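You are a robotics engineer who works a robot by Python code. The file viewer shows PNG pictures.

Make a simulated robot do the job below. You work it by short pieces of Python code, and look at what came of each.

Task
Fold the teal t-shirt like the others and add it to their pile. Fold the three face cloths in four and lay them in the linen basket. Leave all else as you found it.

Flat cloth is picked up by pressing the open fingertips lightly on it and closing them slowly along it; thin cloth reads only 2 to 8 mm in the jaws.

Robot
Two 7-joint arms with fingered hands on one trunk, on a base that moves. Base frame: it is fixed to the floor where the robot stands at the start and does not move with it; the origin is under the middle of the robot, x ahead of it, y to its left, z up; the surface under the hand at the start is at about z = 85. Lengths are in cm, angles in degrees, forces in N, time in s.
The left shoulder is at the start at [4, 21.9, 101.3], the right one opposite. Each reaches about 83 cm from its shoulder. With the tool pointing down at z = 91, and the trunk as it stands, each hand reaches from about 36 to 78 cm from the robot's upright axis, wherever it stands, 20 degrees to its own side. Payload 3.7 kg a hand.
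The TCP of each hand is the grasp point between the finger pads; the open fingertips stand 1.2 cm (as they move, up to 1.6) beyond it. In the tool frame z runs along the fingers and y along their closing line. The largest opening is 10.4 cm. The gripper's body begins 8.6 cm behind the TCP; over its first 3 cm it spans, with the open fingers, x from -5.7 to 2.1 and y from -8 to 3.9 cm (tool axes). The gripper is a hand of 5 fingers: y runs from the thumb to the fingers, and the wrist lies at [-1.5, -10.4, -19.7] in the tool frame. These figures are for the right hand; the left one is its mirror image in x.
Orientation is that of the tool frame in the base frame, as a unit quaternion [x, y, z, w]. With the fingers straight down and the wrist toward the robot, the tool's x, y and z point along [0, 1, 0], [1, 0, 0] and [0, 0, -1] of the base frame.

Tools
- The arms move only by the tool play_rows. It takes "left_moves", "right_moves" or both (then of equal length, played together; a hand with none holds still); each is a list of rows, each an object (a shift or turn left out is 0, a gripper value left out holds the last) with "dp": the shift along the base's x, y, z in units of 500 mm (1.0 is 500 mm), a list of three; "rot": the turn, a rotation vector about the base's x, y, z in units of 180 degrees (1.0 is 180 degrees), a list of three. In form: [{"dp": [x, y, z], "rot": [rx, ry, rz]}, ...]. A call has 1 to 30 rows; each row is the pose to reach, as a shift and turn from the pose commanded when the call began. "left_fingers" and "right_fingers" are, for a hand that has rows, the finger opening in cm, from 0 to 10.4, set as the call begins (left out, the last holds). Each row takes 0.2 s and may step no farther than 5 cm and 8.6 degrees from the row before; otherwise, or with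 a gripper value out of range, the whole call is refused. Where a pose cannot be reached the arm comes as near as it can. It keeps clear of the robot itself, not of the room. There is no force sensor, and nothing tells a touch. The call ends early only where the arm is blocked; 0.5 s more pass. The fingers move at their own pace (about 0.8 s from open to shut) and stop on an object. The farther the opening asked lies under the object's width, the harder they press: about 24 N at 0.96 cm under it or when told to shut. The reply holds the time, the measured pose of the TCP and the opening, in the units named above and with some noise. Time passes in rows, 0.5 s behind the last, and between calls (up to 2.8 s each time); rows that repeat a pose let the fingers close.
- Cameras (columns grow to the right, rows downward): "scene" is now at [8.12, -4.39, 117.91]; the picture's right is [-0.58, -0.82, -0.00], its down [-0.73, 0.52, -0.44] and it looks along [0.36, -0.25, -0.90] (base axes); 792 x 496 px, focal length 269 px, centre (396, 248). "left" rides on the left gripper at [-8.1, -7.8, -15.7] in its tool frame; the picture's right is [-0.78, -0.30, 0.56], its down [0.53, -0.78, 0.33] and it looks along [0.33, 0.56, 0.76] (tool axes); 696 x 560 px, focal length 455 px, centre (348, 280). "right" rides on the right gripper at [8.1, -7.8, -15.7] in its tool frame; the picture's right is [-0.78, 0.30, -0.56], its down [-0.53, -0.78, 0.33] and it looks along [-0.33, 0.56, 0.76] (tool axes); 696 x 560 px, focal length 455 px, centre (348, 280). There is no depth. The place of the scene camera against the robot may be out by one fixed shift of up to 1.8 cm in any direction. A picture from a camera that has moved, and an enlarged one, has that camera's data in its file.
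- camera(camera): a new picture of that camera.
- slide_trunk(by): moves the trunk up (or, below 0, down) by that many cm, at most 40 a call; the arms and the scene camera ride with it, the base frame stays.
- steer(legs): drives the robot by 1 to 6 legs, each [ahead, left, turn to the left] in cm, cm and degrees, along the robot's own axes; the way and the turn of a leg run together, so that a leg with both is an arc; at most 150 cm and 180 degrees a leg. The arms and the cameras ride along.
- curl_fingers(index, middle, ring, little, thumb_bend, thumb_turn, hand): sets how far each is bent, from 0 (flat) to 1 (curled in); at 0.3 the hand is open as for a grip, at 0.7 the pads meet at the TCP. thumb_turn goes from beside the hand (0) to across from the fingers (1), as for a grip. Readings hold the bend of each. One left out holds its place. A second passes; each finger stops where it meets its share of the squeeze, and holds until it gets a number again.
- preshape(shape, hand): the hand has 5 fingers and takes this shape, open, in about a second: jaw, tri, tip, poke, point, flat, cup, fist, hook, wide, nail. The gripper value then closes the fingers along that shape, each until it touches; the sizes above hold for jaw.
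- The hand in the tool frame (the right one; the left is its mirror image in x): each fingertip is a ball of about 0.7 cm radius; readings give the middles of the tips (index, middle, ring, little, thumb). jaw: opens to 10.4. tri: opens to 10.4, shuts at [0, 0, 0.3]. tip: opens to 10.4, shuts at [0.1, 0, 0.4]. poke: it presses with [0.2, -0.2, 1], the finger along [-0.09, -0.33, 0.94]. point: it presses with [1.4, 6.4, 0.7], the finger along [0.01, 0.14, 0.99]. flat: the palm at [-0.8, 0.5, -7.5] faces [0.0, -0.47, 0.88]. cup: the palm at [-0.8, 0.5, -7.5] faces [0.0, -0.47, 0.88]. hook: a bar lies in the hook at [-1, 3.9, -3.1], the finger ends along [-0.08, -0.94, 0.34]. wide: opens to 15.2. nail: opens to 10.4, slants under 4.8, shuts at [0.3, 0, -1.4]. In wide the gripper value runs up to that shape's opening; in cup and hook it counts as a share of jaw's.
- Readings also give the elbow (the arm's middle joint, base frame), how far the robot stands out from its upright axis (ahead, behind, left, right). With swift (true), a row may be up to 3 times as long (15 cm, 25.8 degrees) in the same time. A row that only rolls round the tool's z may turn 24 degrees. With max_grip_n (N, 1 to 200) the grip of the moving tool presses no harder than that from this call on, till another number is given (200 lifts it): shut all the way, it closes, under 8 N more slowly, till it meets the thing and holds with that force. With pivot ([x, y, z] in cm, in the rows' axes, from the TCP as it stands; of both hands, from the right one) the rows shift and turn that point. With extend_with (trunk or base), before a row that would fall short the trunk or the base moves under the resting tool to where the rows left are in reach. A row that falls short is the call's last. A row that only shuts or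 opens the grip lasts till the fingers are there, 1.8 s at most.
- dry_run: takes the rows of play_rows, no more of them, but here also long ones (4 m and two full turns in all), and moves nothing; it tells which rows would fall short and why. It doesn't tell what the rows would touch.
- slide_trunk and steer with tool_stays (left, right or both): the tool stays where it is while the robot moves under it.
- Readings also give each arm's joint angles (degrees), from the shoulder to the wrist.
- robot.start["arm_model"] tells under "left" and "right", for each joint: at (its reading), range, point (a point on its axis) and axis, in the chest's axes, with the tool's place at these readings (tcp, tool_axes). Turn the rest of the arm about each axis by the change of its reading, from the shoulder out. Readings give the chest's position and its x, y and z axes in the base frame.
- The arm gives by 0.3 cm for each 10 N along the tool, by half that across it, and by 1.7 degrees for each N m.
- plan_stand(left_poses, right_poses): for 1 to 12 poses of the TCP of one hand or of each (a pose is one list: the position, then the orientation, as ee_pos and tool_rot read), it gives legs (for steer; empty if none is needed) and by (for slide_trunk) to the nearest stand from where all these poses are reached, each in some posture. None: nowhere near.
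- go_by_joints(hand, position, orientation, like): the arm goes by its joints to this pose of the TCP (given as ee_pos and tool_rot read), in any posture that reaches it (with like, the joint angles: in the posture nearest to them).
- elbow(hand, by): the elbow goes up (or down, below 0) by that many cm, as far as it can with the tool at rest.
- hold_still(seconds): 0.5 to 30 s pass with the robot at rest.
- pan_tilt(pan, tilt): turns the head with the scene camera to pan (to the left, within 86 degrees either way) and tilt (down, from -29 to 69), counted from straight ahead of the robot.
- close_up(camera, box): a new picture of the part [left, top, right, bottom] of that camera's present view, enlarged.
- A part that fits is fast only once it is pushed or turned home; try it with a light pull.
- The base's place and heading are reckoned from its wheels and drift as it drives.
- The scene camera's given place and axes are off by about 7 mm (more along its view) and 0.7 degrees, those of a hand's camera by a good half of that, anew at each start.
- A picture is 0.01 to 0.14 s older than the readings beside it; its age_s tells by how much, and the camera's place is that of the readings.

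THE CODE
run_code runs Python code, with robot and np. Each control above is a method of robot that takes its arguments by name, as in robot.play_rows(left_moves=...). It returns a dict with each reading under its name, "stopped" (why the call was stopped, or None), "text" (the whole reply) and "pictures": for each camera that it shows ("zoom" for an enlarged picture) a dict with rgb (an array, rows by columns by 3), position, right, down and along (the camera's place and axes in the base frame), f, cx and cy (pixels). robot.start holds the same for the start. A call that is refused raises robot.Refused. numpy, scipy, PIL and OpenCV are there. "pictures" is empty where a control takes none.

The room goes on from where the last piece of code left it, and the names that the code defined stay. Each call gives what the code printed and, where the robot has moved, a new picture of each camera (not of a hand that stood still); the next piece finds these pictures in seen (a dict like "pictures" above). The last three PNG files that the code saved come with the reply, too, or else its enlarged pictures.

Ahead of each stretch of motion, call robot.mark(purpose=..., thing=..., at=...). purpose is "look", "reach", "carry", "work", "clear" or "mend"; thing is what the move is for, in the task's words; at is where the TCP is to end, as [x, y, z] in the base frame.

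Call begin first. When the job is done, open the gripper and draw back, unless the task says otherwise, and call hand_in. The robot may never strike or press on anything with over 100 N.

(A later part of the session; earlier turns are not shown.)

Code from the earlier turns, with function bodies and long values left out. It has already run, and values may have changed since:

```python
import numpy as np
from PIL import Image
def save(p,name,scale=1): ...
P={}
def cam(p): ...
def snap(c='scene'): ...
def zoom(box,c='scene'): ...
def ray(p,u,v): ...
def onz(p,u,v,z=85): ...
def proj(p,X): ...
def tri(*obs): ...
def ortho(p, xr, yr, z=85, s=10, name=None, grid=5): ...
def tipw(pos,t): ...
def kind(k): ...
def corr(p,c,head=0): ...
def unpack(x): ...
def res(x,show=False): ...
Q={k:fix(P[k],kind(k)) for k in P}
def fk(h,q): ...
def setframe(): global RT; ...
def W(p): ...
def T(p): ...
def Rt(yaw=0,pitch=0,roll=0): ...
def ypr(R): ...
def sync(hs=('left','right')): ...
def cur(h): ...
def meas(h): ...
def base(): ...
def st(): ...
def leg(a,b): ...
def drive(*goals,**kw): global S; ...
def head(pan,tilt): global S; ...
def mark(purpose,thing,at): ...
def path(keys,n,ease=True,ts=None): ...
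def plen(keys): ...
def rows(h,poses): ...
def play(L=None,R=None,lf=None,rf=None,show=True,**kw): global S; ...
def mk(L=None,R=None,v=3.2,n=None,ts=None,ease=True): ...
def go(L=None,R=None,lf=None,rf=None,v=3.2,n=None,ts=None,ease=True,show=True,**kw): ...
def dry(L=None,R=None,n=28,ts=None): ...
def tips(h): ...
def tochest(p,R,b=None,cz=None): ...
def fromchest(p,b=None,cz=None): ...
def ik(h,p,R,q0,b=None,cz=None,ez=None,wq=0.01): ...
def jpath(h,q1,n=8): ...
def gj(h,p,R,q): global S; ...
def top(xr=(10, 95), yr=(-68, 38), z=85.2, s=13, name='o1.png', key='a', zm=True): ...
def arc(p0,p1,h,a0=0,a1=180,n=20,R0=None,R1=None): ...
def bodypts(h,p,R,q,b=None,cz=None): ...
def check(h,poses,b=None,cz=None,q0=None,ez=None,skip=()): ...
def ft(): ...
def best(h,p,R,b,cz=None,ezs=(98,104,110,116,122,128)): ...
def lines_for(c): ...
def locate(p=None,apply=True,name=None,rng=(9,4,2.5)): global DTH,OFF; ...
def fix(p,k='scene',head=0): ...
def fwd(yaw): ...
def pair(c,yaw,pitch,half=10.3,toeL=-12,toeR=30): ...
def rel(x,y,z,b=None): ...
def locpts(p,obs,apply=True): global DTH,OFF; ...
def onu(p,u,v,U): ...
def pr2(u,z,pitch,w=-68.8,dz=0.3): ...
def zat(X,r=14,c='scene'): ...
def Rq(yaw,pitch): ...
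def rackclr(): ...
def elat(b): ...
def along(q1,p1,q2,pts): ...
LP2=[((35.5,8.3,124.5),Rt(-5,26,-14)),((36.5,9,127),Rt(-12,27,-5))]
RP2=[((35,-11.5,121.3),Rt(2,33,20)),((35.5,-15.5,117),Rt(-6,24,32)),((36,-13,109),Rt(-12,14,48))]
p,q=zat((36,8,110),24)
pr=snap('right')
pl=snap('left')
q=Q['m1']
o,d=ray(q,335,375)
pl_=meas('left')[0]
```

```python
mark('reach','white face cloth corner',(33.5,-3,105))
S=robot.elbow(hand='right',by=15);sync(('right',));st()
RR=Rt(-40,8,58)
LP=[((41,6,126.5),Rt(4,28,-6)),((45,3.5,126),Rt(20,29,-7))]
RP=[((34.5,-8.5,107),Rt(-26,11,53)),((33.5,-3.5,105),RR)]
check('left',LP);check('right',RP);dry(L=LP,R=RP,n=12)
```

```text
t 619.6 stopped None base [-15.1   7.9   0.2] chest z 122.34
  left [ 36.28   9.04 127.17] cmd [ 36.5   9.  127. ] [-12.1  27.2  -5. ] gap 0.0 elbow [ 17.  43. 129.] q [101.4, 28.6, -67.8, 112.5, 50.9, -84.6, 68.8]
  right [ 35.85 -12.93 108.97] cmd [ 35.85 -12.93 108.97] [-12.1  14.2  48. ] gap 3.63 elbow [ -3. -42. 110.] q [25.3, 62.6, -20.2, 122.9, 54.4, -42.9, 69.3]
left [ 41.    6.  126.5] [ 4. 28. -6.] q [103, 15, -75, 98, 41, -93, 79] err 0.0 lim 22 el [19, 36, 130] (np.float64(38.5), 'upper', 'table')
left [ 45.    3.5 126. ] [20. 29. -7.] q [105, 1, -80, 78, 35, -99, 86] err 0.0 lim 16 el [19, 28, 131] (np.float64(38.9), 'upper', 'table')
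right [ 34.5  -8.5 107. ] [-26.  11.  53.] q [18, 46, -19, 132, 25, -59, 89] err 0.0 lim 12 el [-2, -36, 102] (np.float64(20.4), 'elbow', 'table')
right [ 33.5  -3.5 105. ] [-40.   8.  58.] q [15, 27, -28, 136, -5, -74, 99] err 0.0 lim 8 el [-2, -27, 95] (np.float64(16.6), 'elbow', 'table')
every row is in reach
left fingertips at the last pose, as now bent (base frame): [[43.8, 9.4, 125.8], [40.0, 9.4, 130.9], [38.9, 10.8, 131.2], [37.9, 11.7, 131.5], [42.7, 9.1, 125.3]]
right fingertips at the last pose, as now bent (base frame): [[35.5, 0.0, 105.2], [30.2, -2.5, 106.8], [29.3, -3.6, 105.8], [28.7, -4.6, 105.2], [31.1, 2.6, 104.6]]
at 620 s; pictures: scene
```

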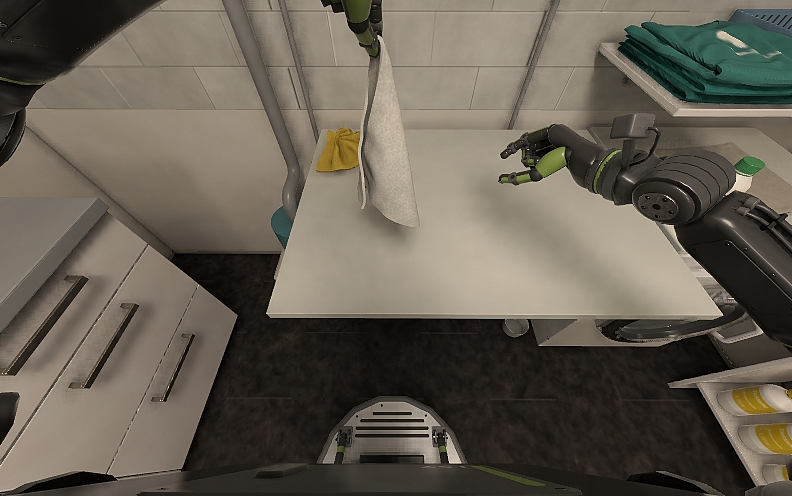

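```python
go(L=LP,R=RP,rf=3.2,n=13);ft()
```

```text
t 625.9 stopped None base [-15.1   7.9   0.2] chest z 122.23
  left [ 44.93   3.43 126.09] cmd [ 45.    3.5 126. ] [20.  29.2 -6.9] gap 0.0 elbow [ 20.  29. 131.] q [105.1, 1.6, -79.3, 79.8, 35.2, -99.6, 86.2]
  right [ 33.51  -3.22 105.15] cmd [ 33.5  -3.5 105. ] [-39.8   7.5  58.2] gap 3.13 elbow [ -1. -28.  96.] q [17.0, 27.9, -30.1, 136.6, -5.0, -75.5, 101.4]
   left 0.0 [[-0.14, 0.23, 0.39], [0.73, -0.25, -5.84], [0.0, -0.98, 0.31]] [[45.35, 3.38, 125.88], [41.62, 3.74, 130.95], [44.28, 3.15, 125.34]]
   right 3.13 [[-0.05, 2.26, 0.38], [-0.91, -0.38, -4.7], [-0.01, -2.42, 0.32]] [[35.45, -4.45, 105.21], [30.19, -6.28, 106.79], [31.86, -1.5, 104.66]]
at 626 s; pictures: scene, right, left
```

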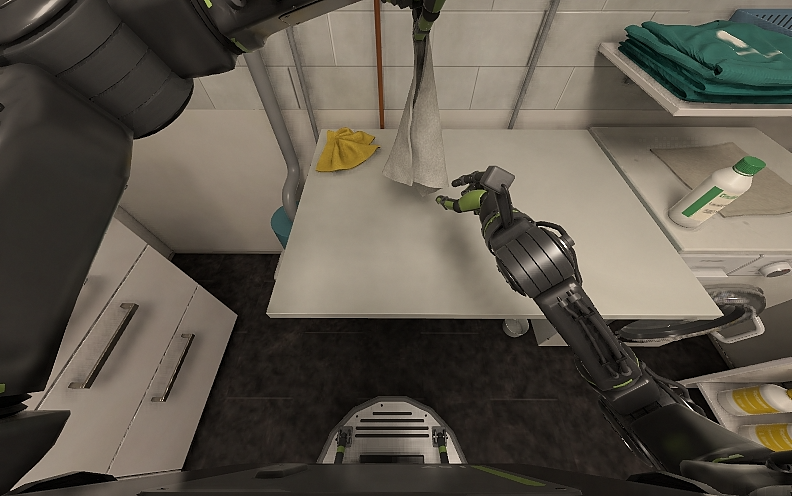

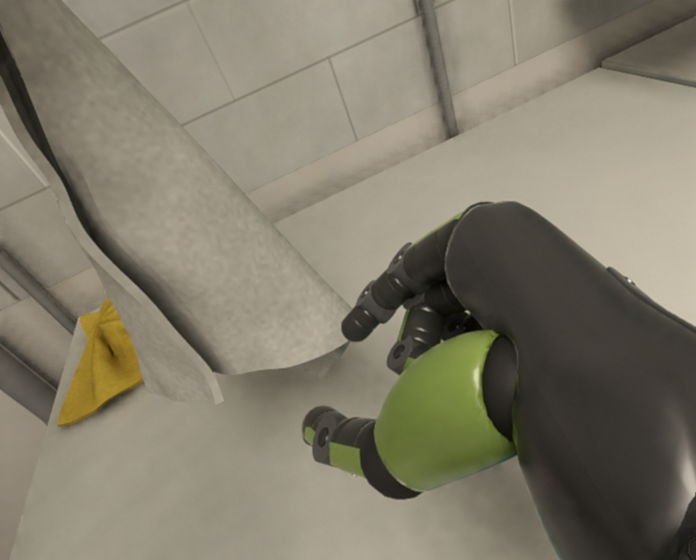

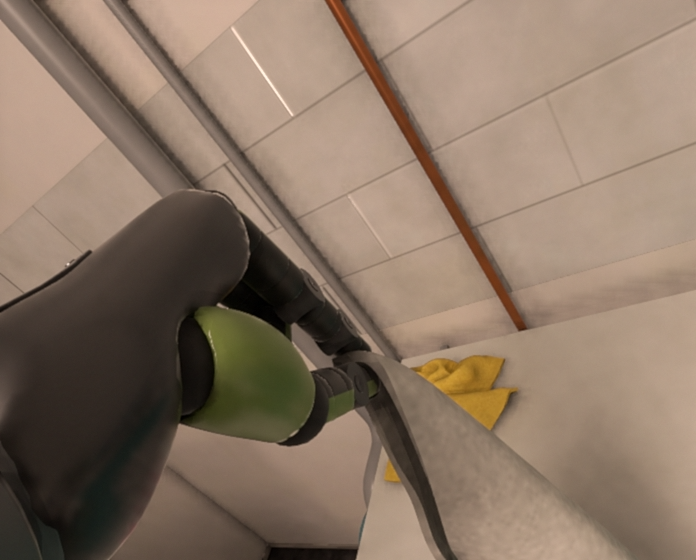

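```python
p,q=zat((38,2,103),10);save(p,'b.png');P['m1']=p;Q['m1']=q
pr=snap('right');qr=fix(pr,'right');save(pr,'a.png')
```

```text
at 628 s; pictures: b.png, a.png
```

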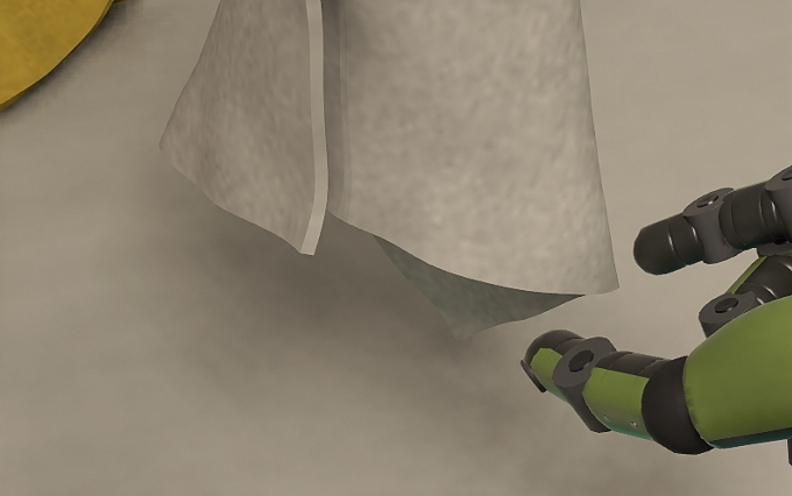

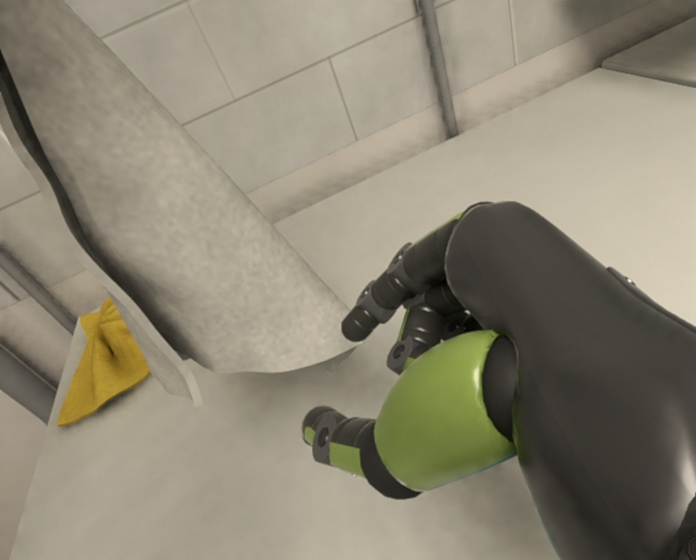

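```python
p,q=zat((38,4,104),8);save(p,'b.png');P['m1']=p;Q['m1']=q
z=zoom([70,240,290,440],'right');save(z,'a.png');Q['m2']=fix(z,'right')
```

```text
at 628 s; pictures: b.png, a.png
```

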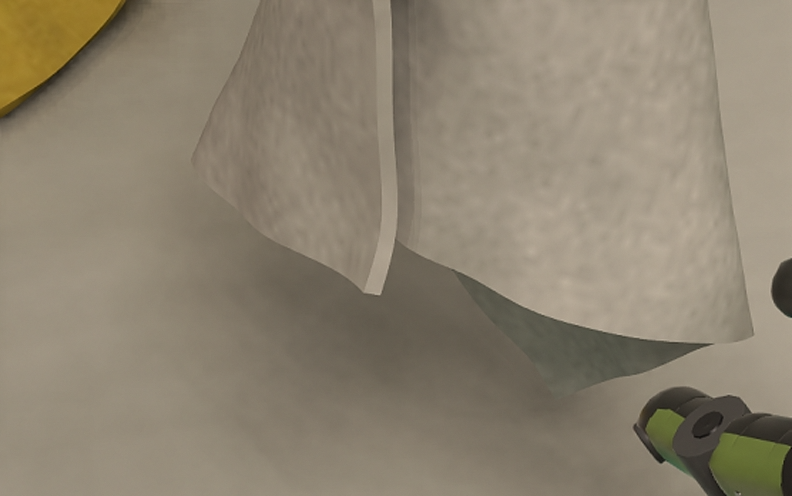

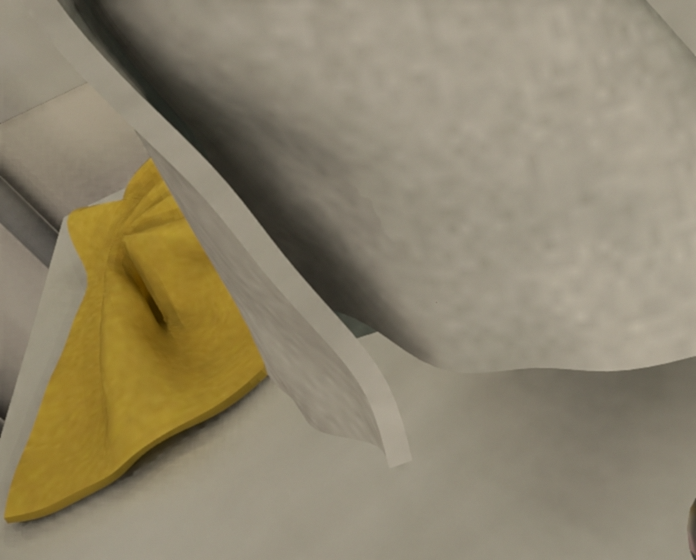

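```python
q=Q['m1'];q2=Q['m2']
c4=tri((q,373,294),(q2,400,465));print('c4',c4,np.linalg.norm(c4[0]-meas('left')[0]))
e=[(400,465),(385,405),(355,355),(290,285),(220,200),(150,120),(80,45)]
for p1 in[(386,240),(389,190),(386,110),(383,30)]: print('side',along(q,p1,q2,e))
b=[(390,466),(375,445),(320,432),(300,410),(270,372)]
for p1 in[(335,270),(300,251),(260,231),(225,195),(192,160)]: print('bot',along(q,p1,q2,b))
print(q['position'],q2['position'])
print('body',tri((q,520,305),(q2,520,369)),tri((q,410,248),(q2,420,362)))
```

```text
c4 (array([ 38.3,   4.5, 102.6]), [0.03, 0.03]) 24.430239535988633
side (array([ 38.9,   4.3, 103.6]), [0.0, 0.0], array([384., 403.]))
side (array([ 39.3,   4.2, 104.7]), [0.01, 0.01], array([353., 353.]))
side (array([ 39.5,   4.4, 106.7]), [0.01, 0.01], array([283., 276.]))
side (array([ 39.9,   4.5, 108.5]), [0.01, 0.01], array([215., 194.]))
bot (array([ 39.9,   5.4, 101.9]), [0.0, 0.0], array([375., 445.]))
bot (array([ 40.8,   6.3, 101.7]), [0.0, 0.0], array([341., 437.]))
bot (array([ 42.2,   7.3, 101.2]), [0.0, 0.0], array([313., 424.]))
bot (array([ 44.1,   8.2, 100.7]), [0.01, 0.01], array([288., 394.]))
bot (array([ 46. ,   9.1, 100.2]), [0.11, 0.11], array([270., 372.]))
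[ -3.16384078   6.04978995 138.67507671] [ 20.74812281  -4.18552114 119.21469025]
body (array([ 37. ,   1.3, 104. ]), [0.46, 0.46]) (array([ 39.8,   3.7, 103.1]), [0.29, 0.29])
at 628 s; pictures: none, as the robot has not moved
```

```python
RR=Rt(-46,8,58);tgt=np.array([39.5,4.55,103.55])
RP=[((35.7,1.3,104.5),RR),(tgt,RR)]
check('right',RP);dry(R=RP,n=7)
mark('reach','white face cloth corner',tgt)
go(R=RP,n=7);ft()
z=zoom([210,250,480,500],'right');save(z,'c.png');qz=fix(z,'right');pp=meas('right')[0]+meas('right')[1].apply([0,-.2,.4]);print(proj(qz,pp))
p,q=zat((38,4,104),8);save(p,'b.png');print(proj(q,pp))
```

```text
right [ 35.7   1.3 104.5] [-46.   8.  58.] q [21, 16, -38, 128, -19, -81, 103] err 0.0 lim 16 el [2, -22, 94] (np.float64(12.9), 'elbow', 'table')
right [ 39.5   4.6 103.6] [-46.   8.  58.] q [26, 11, -40, 118, -21, -77, 105] err 0.0 lim 26 el [4, -19, 95] (np.float64(11.2), 'elbow', 'table')
every row is in reach
right fingertips at the last pose, as now bent (base frame): [[40.0, 8.7, 103.7], [34.8, 6.7, 105.3], [33.7, 5.6, 104.3], [32.9, 4.7, 103.6], [36.3, 11.5, 103.1]]
t 629.9 stopped None base [-15.1   7.9   0.2] chest z 122.12
  left [ 44.88   3.55 126.22] cmd [ 45.    3.5 126. ] [20.  29.2 -6.9] gap 0.0 elbow [ 19.  28. 131.] q [105.2, 1.6, -79.3, 79.9, 35.2, -99.8, 86.3]
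  right [ 39.64   4.75 103.59] cmd [ 39.5    4.55 103.55] [-45.9   8.   58.3] gap 3.13 elbow [  5. -20.  95.] q [28.2, 12.6, -43.5, 117.8, -20.9, -78.8, 108.4]
   left 0.0 [[-0.14, 0.23, 0.39], [0.73, -0.25, -5.84], [0.0, -0.98, 0.31]] [[45.3, 3.51, 126.01], [41.57, 3.87, 131.08], [44.23, 3.28, 125.47]]
   right 3.13 [[-0.05, 2.26, 0.38], [-0.91, -0.38, -4.7], [-0.01, -2.42, 0.32]] [[41.43, 3.32, 103.66], [36.0, 2.07, 105.22], [38.18, 6.64, 103.08]]
[330.65126765 289.50175395]
[350.39637575 222.13414663]
at 632 s; pictures: scene, right, c.png, b.png
```

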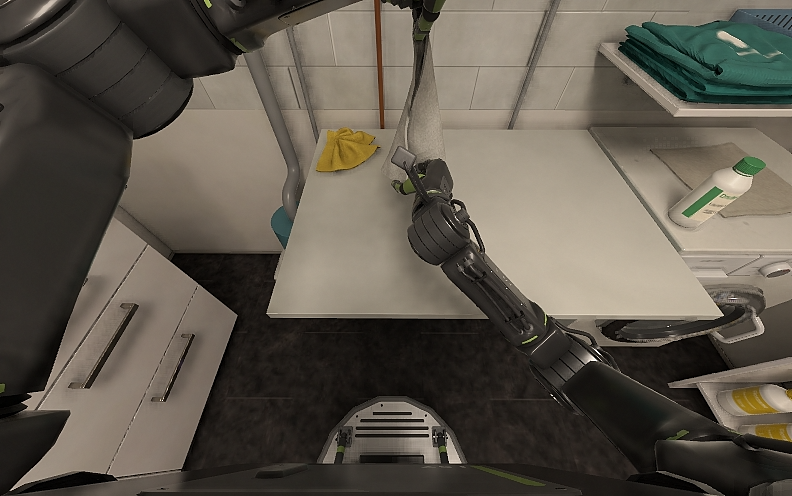

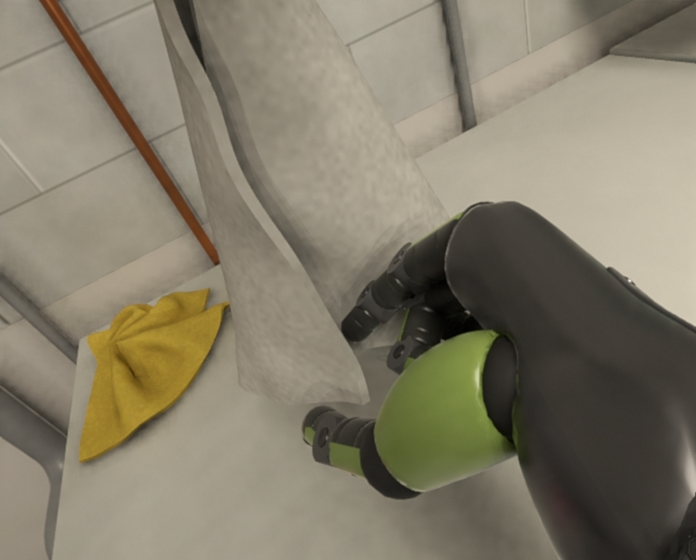

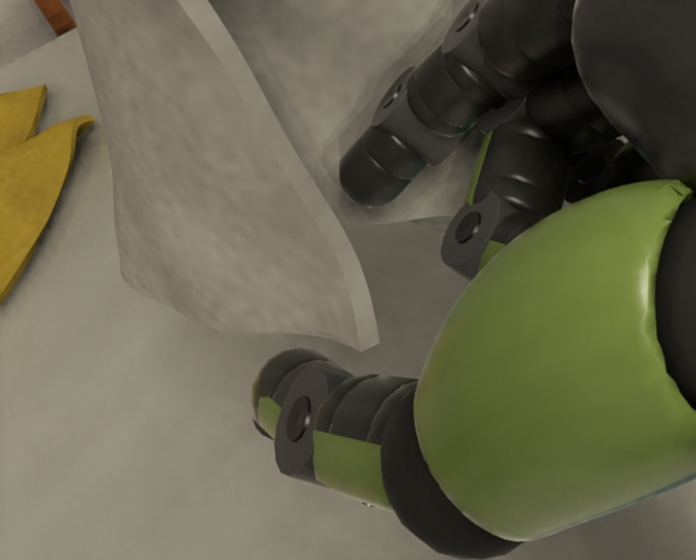

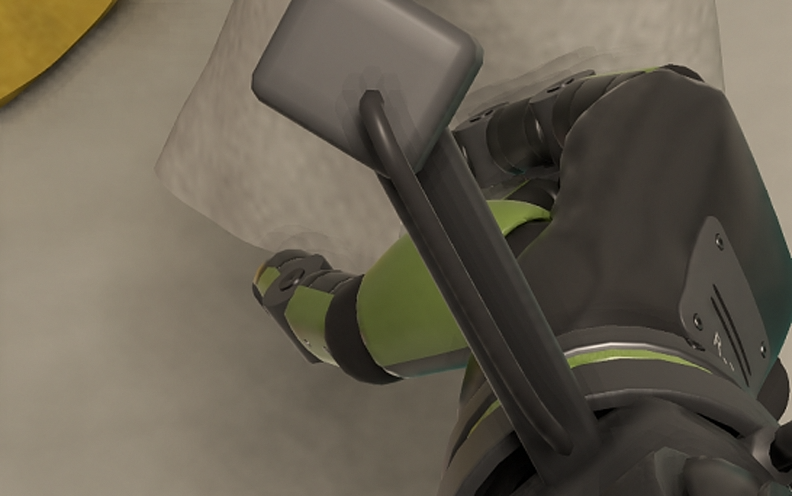

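```python
go(R=[(tgt+[0.15,0.25,0.1],RR)],rf=0,n=4,ease=False,max_grip_n=10);ft()
z=zoom([210,250,480,500],'right');save(z,'c.png')
LP=[((39.5,7.5,123),Rt(2,25,-4)),((33.5,12.4,114),Rt(-12,18,0))]
RP=[((36.5,-3,111.5),Rt(-15,13,32)),((33.5,-9.8,114),Rt(14,18,0))]
check('left',LP);check('right',RP)
dry(L=LP,R=RP,n=18)
```

```text
t 635.4 stopped None base [-15.1   7.9   0.2] chest z 122.12
  left [ 44.89   3.57 126.18] cmd [ 45.    3.5 126. ] [20.  29.2 -6.9] gap 0.0 elbow [ 19.  28. 131.] q [105.1, 1.6, -79.3, 79.9, 35.2, -99.7, 86.3]
  right [ 39.62   4.95 103.69] cmd [ 39.65   4.8  103.65] [-45.9   8.   58.3] gap 0.0 elbow [  5. -20.  96.] q [28.4, 12.2, -43.5, 117.7, -21.0, -79.0, 108.2]
   left 0.0 [[-0.14, 0.23, 0.39], [0.73, -0.25, -5.84], [0.0, -0.98, 0.31]] [[45.31, 3.53, 125.97], [41.58, 3.89, 131.04], [44.24, 3.3, 125.43]]
   right 0.0 [[0.03, 0.67, 0.44], [-0.93, -0.4, -4.96], [0.05, -0.65, 0.36]] [[40.39, 4.73, 103.58], [35.79, 2.14, 105.43], [39.43, 5.63, 103.45]]
left [ 39.5   7.5 123. ] [ 2. 25. -4.] q [101, 18, -76, 103, 42, -94, 80] err 0.0 lim 21 el [19, 38, 128] (np.float64(37.5), 'upper', 'table')
left [ 33.5  12.4 114. ] [-12.  18.   0.] q [93, 34, -77, 123, 46, -87, 75] err 0.0 lim 21 el [16, 46, 124] (np.float64(34.2), 'thumbbase', 'table')
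right [ 36.5  -3.  111.5] [-15.  13.  32.] q [47, 32, -31, 126, 30, -90, 72] err 0.0 lim 18 el [10, -30, 105] (np.float64(15.2), 'elbow', 'table')
right [ 33.5  -9.8 114. ] [14. 18.  0.] q [56, 45, -31, 128, 47, -92, 40] err 0.0 lim 16 el [9, -36, 111] (np.float64(21.2), 'elbow', 'table')
every row is in reach
left fingertips at the last pose, as now bent (base frame): [[31.1, 16.5, 113.7], [28.8, 17.6, 119.6], [28.5, 19.4, 120.1], [28.3, 20.6, 120.6], [29.9, 16.7, 113.4]]
right fingertips at the last pose, as now bent (base frame): [[34.7, -4.8, 113.8], [32.4, -6.7, 119.5], [32.6, -8.5, 120.1], [32.8, -9.7, 120.4], [33.5, -5.4, 113.5]]
at 636 s; pictures: scene, right, c.png
```

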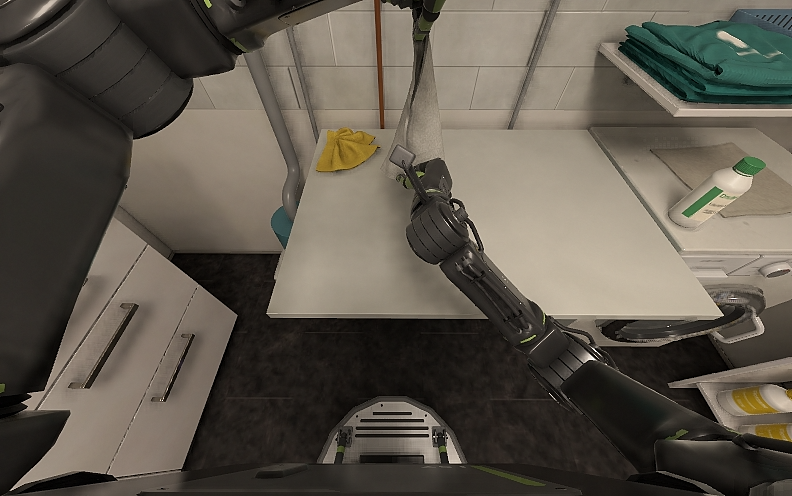

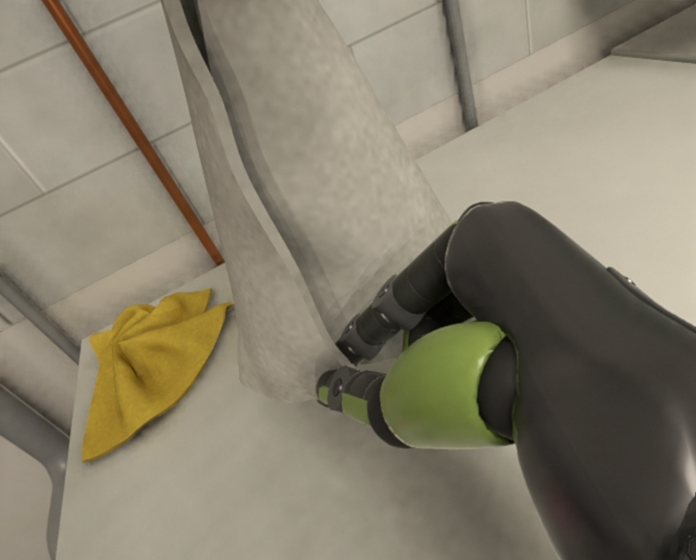

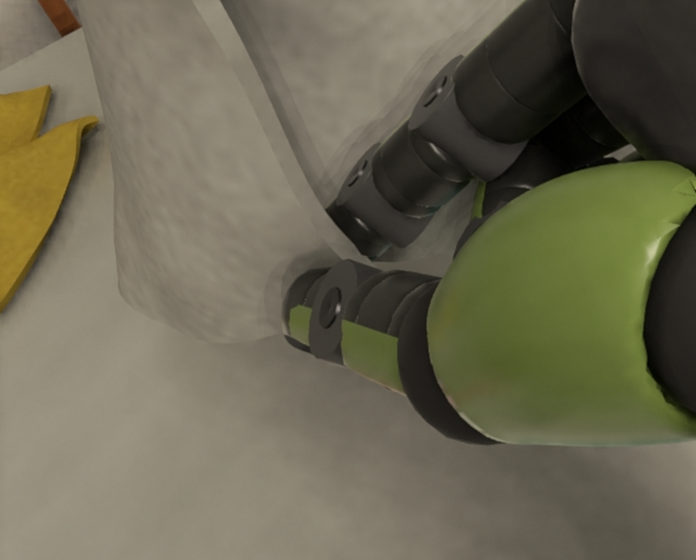

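```python
mark('work','white face cloth',(33.5,-9.8,114))
go(L=LP,R=RP,n=18);ft()
p,q=zat((33.5,1,103),22);save(p,'b.png');P['m1']=p;Q['m1']=q
```

```text
t 640.3 stopped None base [-15.1   7.9   0.2] chest z 122.26
  left [ 33.27  12.37 114.19] cmd [ 33.5  12.4 114. ] [-12.   18.3  -0.3] gap 0.0 elbow [ 16.  46. 123.] q [91.2, 34.4, -75.5, 124.3, 45.8, -87.5, 73.9]
  right [ 33.63  -9.78 113.96] cmd [ 33.5  -9.8 114. ] [14.1 17.6 -0. ] gap 0.0 elbow [ 10. -36. 111.] q [56.8, 44.7, -31.4, 128.7, 47.0, -92.6, 40.7]
   left 0.0 [[-0.14, 0.23, 0.39], [0.73, -0.25, -5.84], [-0.04, -0.85, 0.31]] [[33.58, 12.16, 113.89], [31.41, 13.54, 119.65], [32.57, 12.47, 113.63]]
   right 0.0 [[0.03, 0.67, 0.44], [-0.8, -0.15, -5.88], [-0.06, -0.59, 0.42]] [[34.37, -9.56, 113.74], [31.96, -11.02, 119.52], [33.23, -9.94, 113.38]]
at 641 s; pictures: scene, right, left, b.png
```

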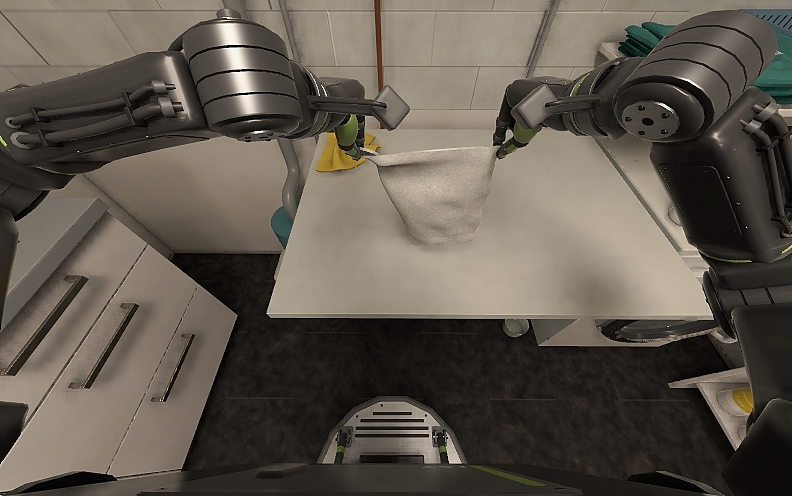

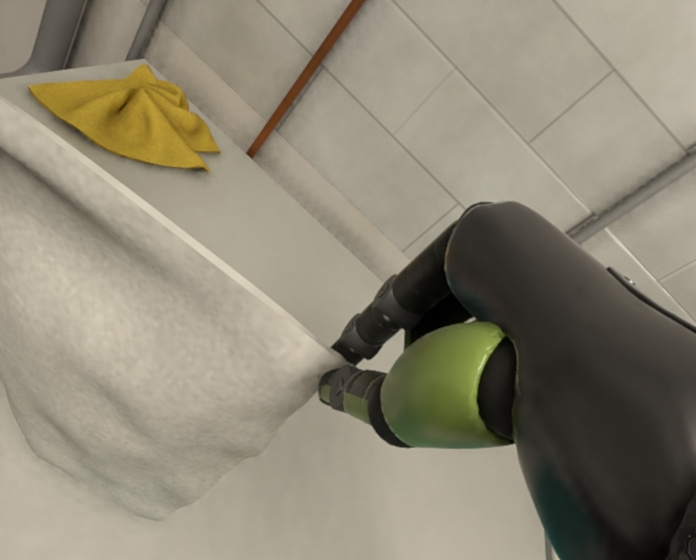

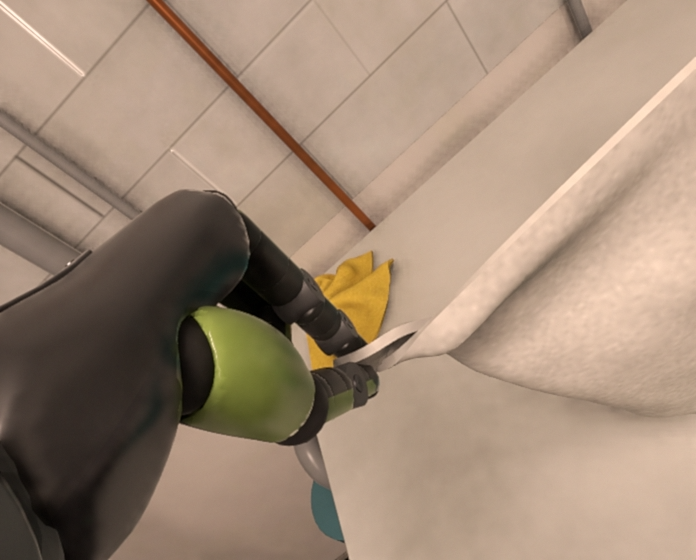

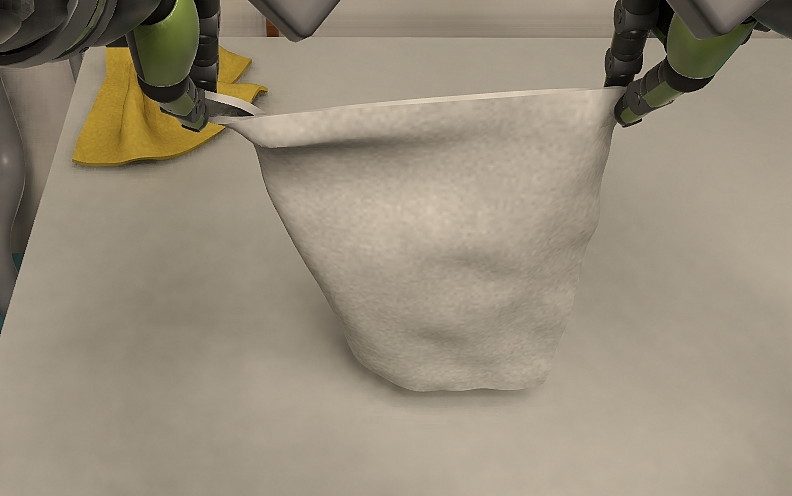

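```python
z=zoom([320,270,500,410],'left');save(z,'c.png');Q['m2']=fix(z,'left')
p,q=zat((33.5,9,113),6);save(p,'b.png');P['m1']=p;Q['m1']=q
pl=snap('left');im=np.asarray(pl['rgb']).astype(float);Image.fromarray(np.clip((im-110)*2.2+110-40,0,255).astype(np.uint8)).save('a.png')
```

```text
at 642 s; pictures: c.png, b.png, a.png
```

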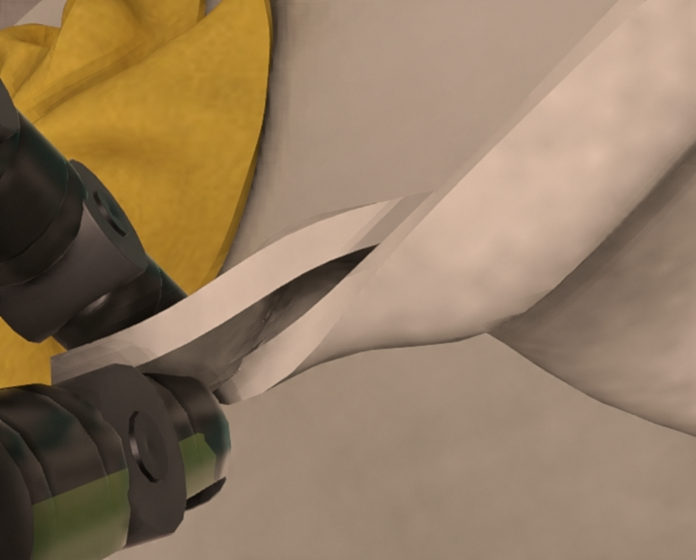

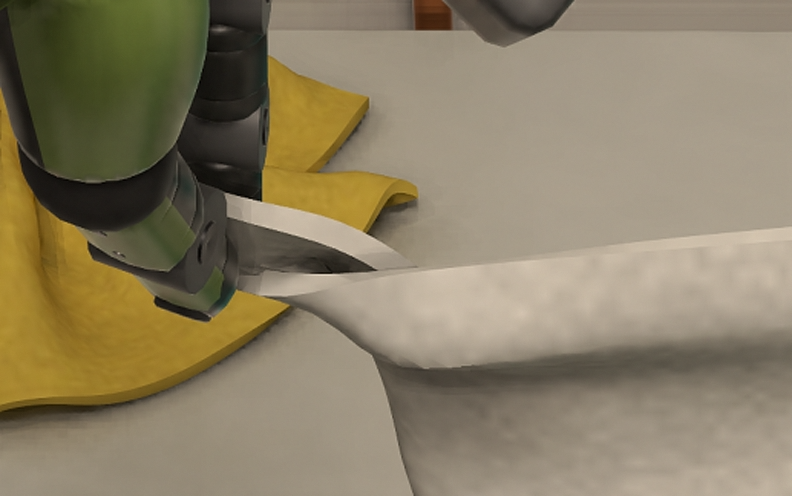

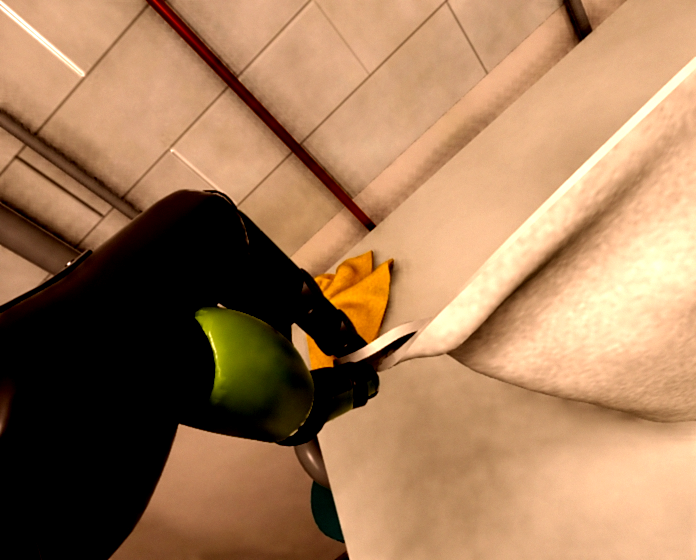

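```python
pts=[(33.5,12.4,114),(37.5,12.4,108),(49.5,12.4,97.5),(41,12.4,92),(36.5,12.8,88)]
for ypr_ in[(30,-10,-55),(40,-20,-45),(45,-35,-35),(55,-25,-40),(65,-30,-30)]:
    print(ypr_);R_=Rt(*ypr_);print(' z',np.round(R_.apply([0,0,1]),2),'-x',np.round(R_.apply([-1,0,0]),2))
    check('left',[(pts[0],Rt(ypr_[0]*.3,ypr_[1]*.3+10,ypr_[2]*.5))]+[(p_,R_) for p_ in pts])
```

```text
(30, -10, -55)
 z [ 0.32 -0.76 -0.56] -x [ 0.41 -0.43  0.81]
left [ 33.5  12.4 114. ] [  9.    7.  -27.5] q [83, 38, -67, 123, 50, -84, 96] err 0.0 lim 21 el [15, 48, 120] (np.float64(31.9), 'elbow', 'table')
left [ 33.5  12.4 114. ] [ 30. -10. -55.] q [68, 41, -58, 129, 40, -82, 130] err 0.0 lim 15 el [13, 49, 114] (np.float64(27.5), 'elbow', 'table')
left [ 37.5  12.4 108. ] [ 30. -10. -55.] q [62, 40, -62, 121, 33, -71, 127] err 0.0 lim 23 el [12, 49, 111] (np.float64(23.3), 'palm', 'table')
left [49.5 12.4 97.5] [ 30. -10. -55.] q [58, 30, -67, 87, 30, -46, 117] err 0.0 lim 53 el [13, 44, 108] (np.float64(12.8), 'palm', 'table')
left [41.  12.4 92. ] [ 30. -10. -55.] q [45, 36, -66, 103, 14, -50, 127] err 0.0 lim 41 el [8, 47, 104] (np.float64(7.3), 'palm', 'table')
left [36.5 12.8 88. ] [ 30. -10. -55.] q [36, 38, -66, 107, 4, -49, 132] err 0.0 lim 37 el [5, 48, 102] (np.float64(3.3), 'palm', 'table')
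(40, -20, -45)
 z [ 0.27 -0.7  -0.66] -x [ 0.64 -0.39  0.66]
left [ 33.5  12.4 114. ] [ 12.    4.  -22.5] q [86, 34, -68, 119, 54, -91, 96] err 0.0 lim 24 el [16, 46, 121] (np.float64(32.4), 'elbow', 'table')
left [ 33.5  12.4 114. ] [ 40. -20. -45.] q [76, 34, -58, 122, 53, -96, 136] err 0.0 lim 19 el [15, 46, 117] (np.float64(28.3), 'elbow', 'table')
left [ 37.5  12.4 108. ] [ 40. -20. -45.] q [70, 35, -63, 115, 45, -86, 132] err 0.0 lim 29 el [15, 46, 114] (np.float64(24.7), 'palm', 'table')
left [49.5 12.4 97.5] [ 40. -20. -45.] q [65, 25, -68, 82, 41, -62, 118] err 0.0 lim 48 el [16, 42, 110] (np.float64(14.2), 'palm', 'table')
left [41.  12.4 92. ] [ 40. -20. -45.] q [54, 32, -70, 101, 29, -65, 130] err 0.0 lim 42 el [12, 45, 106] (np.float64(8.7), 'palm', 'table')
left [36.5 12.8 88. ] [ 40. -20. -45.] q [47, 35, -72, 107, 21, -64, 135] err 0.0 lim 37 el [9, 47, 104] (np.float64(4.7), 'palm', 'table')
(45, -35, -35)
 z [ 0.07 -0.74 -0.67] -x [ 0.81 -0.35  0.47]
left [ 33.5  12.4 114. ] [ 13.5  -0.5 -17.5] q [89, 30, -69, 114, 59, -96, 95] err 0.0 lim 19 el [17, 44, 122] (np.float64(33.1), 'elbow', 'table')
left [ 33.5  12.4 114. ] [ 45. -35. -35.] q [80, 33, -57, 110, 72, -97, 135] err 0.0 lim 18 el [16, 46, 118] (np.float64(29.7), 'elbow', 'table')
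left [ 37.5  12.4 108. ] [ 45. -35. -35.] q [74, 32, -61, 103, 65, -89, 129] err 0.0 lim 26 el [16, 45, 116] (np.float64(25.3), 'palm', 'table')
left [49.5 12.4 97.5] [ 45. -35. -35.] q [70, 20, -66, 67, 61, -70, 108] err 0.0 lim 43 el [18, 39, 113] (np.float64(14.8), 'palm', 'table')
left [41.  12.4 92. ] [ 45. -35. -35.] q [60, 30, -68, 91, 52, -70, 122] err 0.0 lim 45 el [14, 44, 109] (np.float64(9.3), 'palm', 'table')
left [36.5 12.8 88. ] [ 45. -35. -35.] q [53, 34, -70, 99, 46, -68, 127] err 0.0 lim 45 el [11, 46, 106] (np.float64(5.3), 'palm', 'table')
(55, -25, -40)
 z [ 0.34 -0.63 -0.69] -x [ 0.78 -0.22  0.58]
left [ 33.5  12.4 114. ] [ 16.5   2.5 -20. ] q [88, 31, -69, 117, 54, -97, 100] err 0.0 lim 18 el [17, 45, 122] (np.float64(32.5), 'elbow', 'table')
left [ 33.5  12.4 114. ] [ 55. -25. -40.] q [78, 28, -58, 118, 55, -108, 149] err 0.0 lim 7 el [17, 43, 117] (np.float64(27.8), 'elbow', 'table')
left [ 37.5  12.4 108. ] [ 55. -25. -40.] q [72, 29, -63, 112, 47, -98, 145] err 0.0 lim 17 el [16, 44, 114] (np.float64(25.2), 'elbow', 'table')
left [49.5 12.4 97.5] [ 55. -25. -40.] q [68, 21, -69, 80, 40, -73, 131] err 0.0 lim 41 el [17, 40, 111] (np.float64(14.8), 'palm', 'table')
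left [41.  12.4 92. ] [ 55. -25. -40.] q [58, 28, -72, 99, 31, -77, 143] err 0.0 lim 29 el [14, 43, 107] (np.float64(9.3), 'palm', 'table')
left [36.5 12.8 88. ] [ 55. -25. -40.] q [51, 31, -75, 106, 24, -77, 149] err 0.0 lim 23 el [11, 45, 105] (np.float64(5.3), 'palm', 'table')
(65, -30, -30)
 z [ 0.27 -0.6  -0.75] -x [ 0.89 -0.14  0.43]
left [ 33.5  12.4 114. ] [ 19.5   1.  -15. ] q [90, 27, -70, 113, 56, -103, 100] err 0.0 lim 12 el [18, 43, 123] (np.float64(33.1), 'elbow', 'table')
left [ 33.5  12.4 114. ] [ 65. -30. -30.] q [81, 24, -58, 110, 64, -113, 153] err 0.0 lim 2 el [18, 41, 119] (np.float64(28.8), 'elbow', 'table')
left [ 37.5  12.4 108. ] [ 65. -30. -30.] q [76, 25, -63, 104, 57, -104, 148] err 0.0 lim 11 el [18, 42, 116] (np.float64(26.2), 'elbow', 'table')
left [49.5 12.4 97.5] [ 65. -30. -30.] q [72, 16, -69, 70, 49, -81, 131] err 0.0 lim 34 el [19, 37, 113] (np.float64(15.8), 'palm', 'table')
left [41.  12.4 92. ] [ 65. -30. -30.] q [62, 25, -72, 92, 42, -84, 144] err 0.0 lim 28 el [15, 41, 109] (np.float64(10.3), 'palm', 'table')
left [36.5 12.8 88. ] [ 65. -30. -30.] q [56, 28, -75, 100, 37, -83, 150] err 0.0 lim 22 el [13, 43, 107] (np.float64(6.3), 'palm', 'table')
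at 642 s; pictures: none, as the robot has not moved
```

```python
RLw=Rt(52,-33,-35)
LP=[((33.5,12.5,114.3),Rt(18,-5,-22)),((33.5,12.6,114.3),RLw)]
dry(L=LP,n=16)
mark('mend','white face cloth',(33.5,12.6,114.3))
go(L=LP,n=17);ft()
p,q=zat((33.5,1,103),22);save(p,'b.png');P['m1']=p;Q['m1']=q
```

```text
every row is in reach
left fingertips at the last pose, as now bent (base frame): [[31.1, 16.7, 114.0], [28.3, 20.8, 118.1], [26.6, 21.3, 117.8], [25.3, 21.7, 117.7], [30.4, 16.0, 114.6]]
t 646.2 stopped None base [-15.1   7.9   0.2] chest z 122.22
  left [ 33.47  12.66 114.31] cmd [ 33.5  12.6 114.3] [ 52.  -32.6 -35. ] gap 0.0 elbow [ 16.  45. 119.] q [80.5, 31.6, -57.0, 113.3, 67.9, -102.4, 143.2]
  right [ 33.65  -9.78 113.96] cmd [ 33.5  -9.8 114. ] [14.1 17.6  0.1] gap 0.0 elbow [ 10. -36. 111.] q [57.2, 45.1, -31.9, 128.6, 47.4, -92.2, 41.2]
   left 0.0 [[-0.14, 0.23, 0.39], [0.73, -0.25, -5.84], [0.12, -0.88, 0.25]] [[33.77, 12.5, 113.98], [31.68, 16.78, 118.12], [32.95, 11.93, 114.55]]
   right 0.0 [[0.03, 0.67, 0.44], [-0.8, -0.15, -5.88], [-0.06, -0.59, 0.42]] [[34.39, -9.56, 113.74], [31.99, -11.03, 119.52], [33.24, -9.95, 113.38]]
at 647 s; pictures: scene, left, b.png
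```

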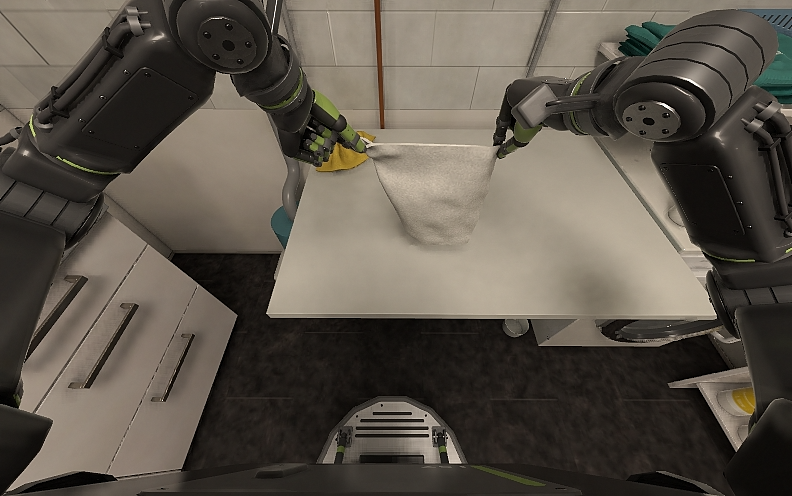

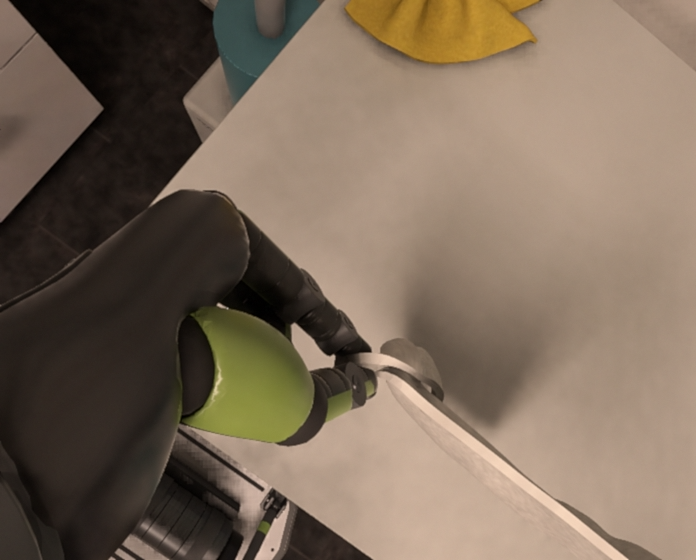

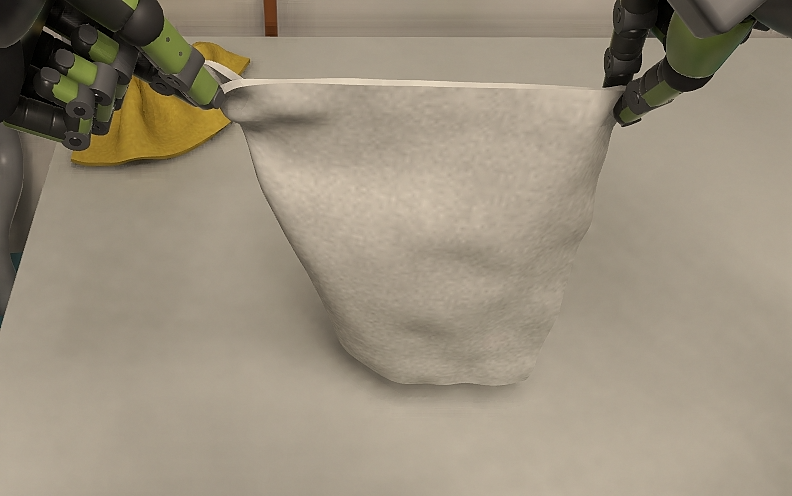

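```python
LP=[((34,10,110),Rt(42,-18,-48)),((35,3.5,106),Rt(25,5,-62))]
RP=[((35.3,-7,121.5),Rt(12,24,3)),((37,-3.5,127),Rt(10,32,6))]
check('left',LP);check('right',RP);dry(L=LP,R=RP,n=14)
```

```text
left [ 34  10 110] [ 42. -18. -48.] q [74, 32, -67, 123, 42, -92, 145] err 0.0 lim 21 el [16, 45, 115] (np.float64(26.3), 'palm', 'table')
left [ 35.    3.5 106. ] [ 25.   5. -62.] q [64, 31, -82, 122, 2, -69, 142] err 0.0 lim 22 el [14, 44, 110] (np.float64(20.2), 'palm', 'table')
right [ 35.3  -7.  121.5] [12. 24.  3.] q [67, 38, -32, 124, 46, -95, 43] err 0.0 lim 20 el [13, -33, 114] (np.float64(23.5), 'elbow', 'table')
right [ 37.   -3.5 127. ] [10. 32.  6.] q [74, 32, -34, 121, 40, -94, 46] err 0.0 lim 21 el [16, -30, 116] (np.float64(25.2), 'elbow', 'table')
every row is in reach
left fingertips at the last pose, as now bent (base frame): [[33.9, 7.8, 106.0], [30.1, 12.5, 108.0], [29.3, 13.6, 106.8], [28.6, 14.5, 106.0], [32.8, 7.4, 105.7]]
right fingertips at the last pose, as now bent (base frame): [[37.4, 1.9, 127.0], [34.0, -0.8, 131.9], [34.1, -2.6, 132.2], [34.2, -3.9, 132.5], [36.4, 1.4, 126.4]]
at 647 s; pictures: scene
```

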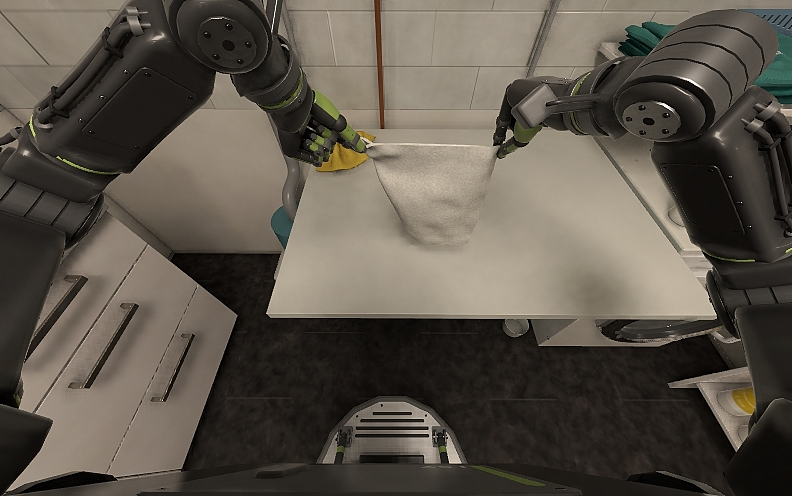

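```python
mark('mend','white face cloth',(35,3.5,106))
go(L=LP,R=RP,n=13,show=False)
p,q=zat((36,0,108),14);save(p,'a.png')
go(L=[((34.6,4.5,106.2),Rt(25,6,-62)),((32.5,10,106.5),Rt(22,8,-64))],lf=4.2,n=8);ft()
```

```text
t 653.2 stopped None base [-15.1   7.9   0.2] chest z 122.18
  left [ 32.27  10.06 106.6 ] cmd [ 32.5  10.  106.5] [ 22.2   8.  -64. ] gap 4.19 elbow [  9.  51. 111.] q [60.6, 47.5, -80.7, 132.4, -3.0, -58.9, 143.3]
  right [ 37.04  -3.34 127.03] cmd [ 37.   -3.5 127. ] [ 9.9 31.8  5.8] gap 0.0 elbow [ 16. -30. 116.] q [74.2, 31.0, -34.2, 120.7, 39.5, -95.2, 46.2]
   left 4.19 [[-0.04, 2.72, 0.37], [0.87, -0.41, -4.64], [-0.01, -2.98, 0.3]] [[34.91, 10.76, 106.85], [30.02, 14.06, 107.79], [29.66, 8.7, 106.06]]
   right 0.0 [[0.03, 0.67, 0.44], [-0.8, -0.15, -5.88], [-0.06, -0.59, 0.42]] [[37.81, -3.13, 127.01], [34.16, -5.26, 131.85], [36.77, -3.41, 126.36]]
at 653 s; pictures: scene, right, left, a.png
```

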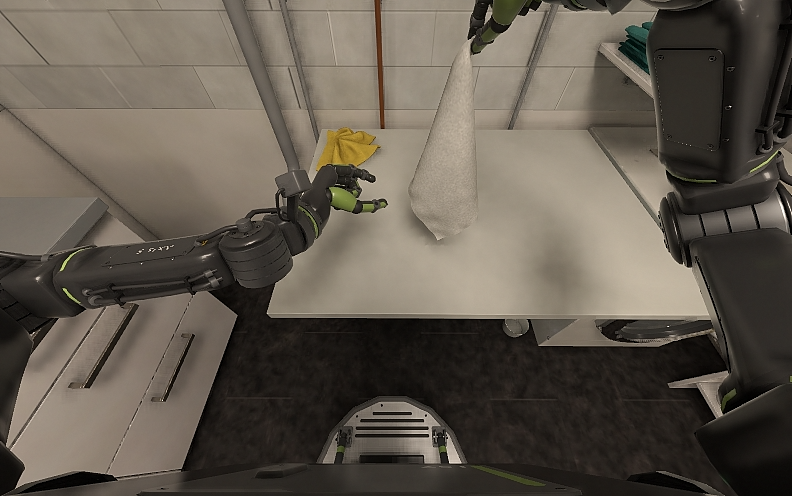

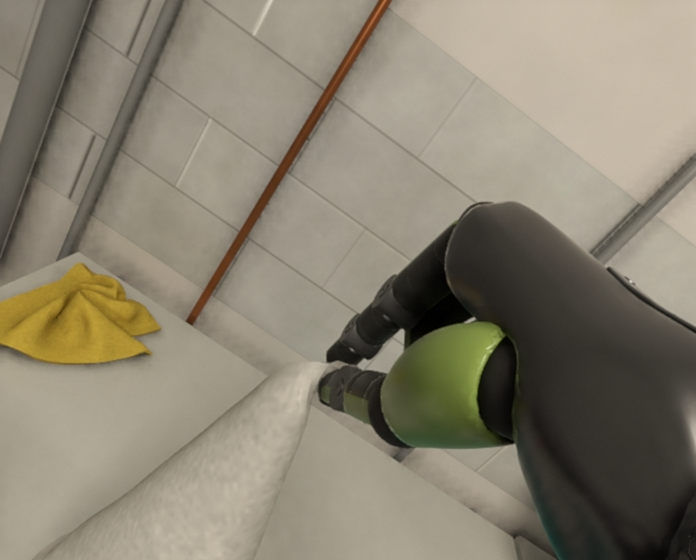

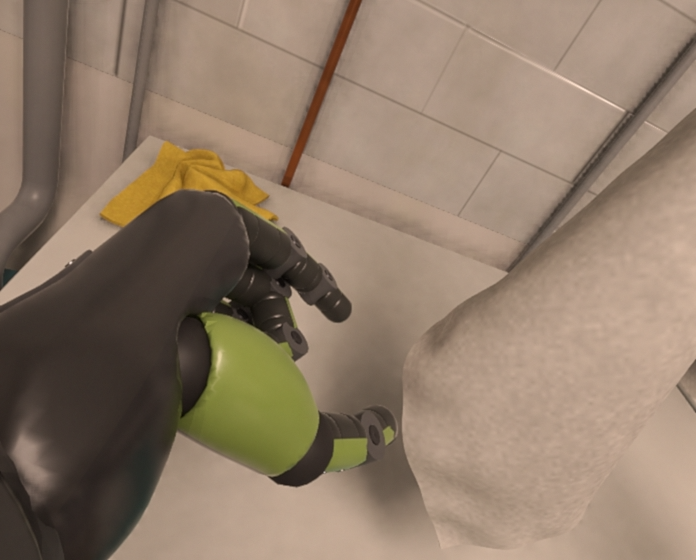

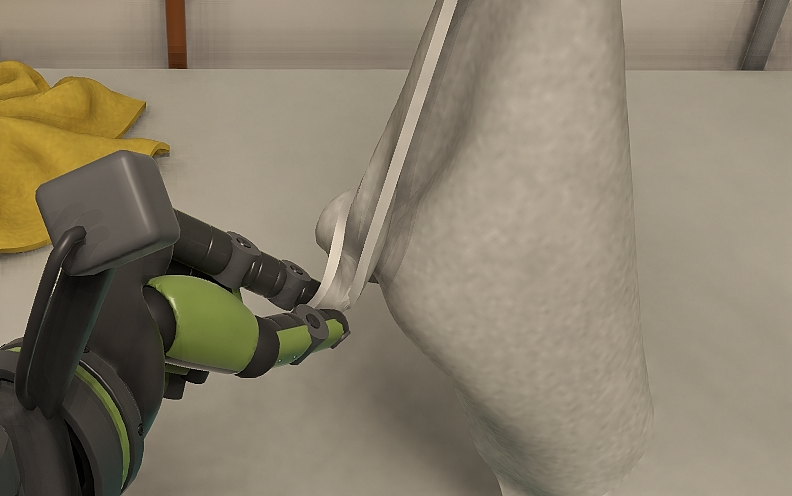

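```python
p,q=zat((36,0,108),16);save(p,'b.png');P['m1']=p;Q['m1']=q
pl=snap('left');ql=fix(pl,'left');save(pl,'c.png')
pr=snap('right');qr=fix(pr,'right');save(pr,'a.png')
```

```text
at 658 s; pictures: b.png, c.png, a.png
```

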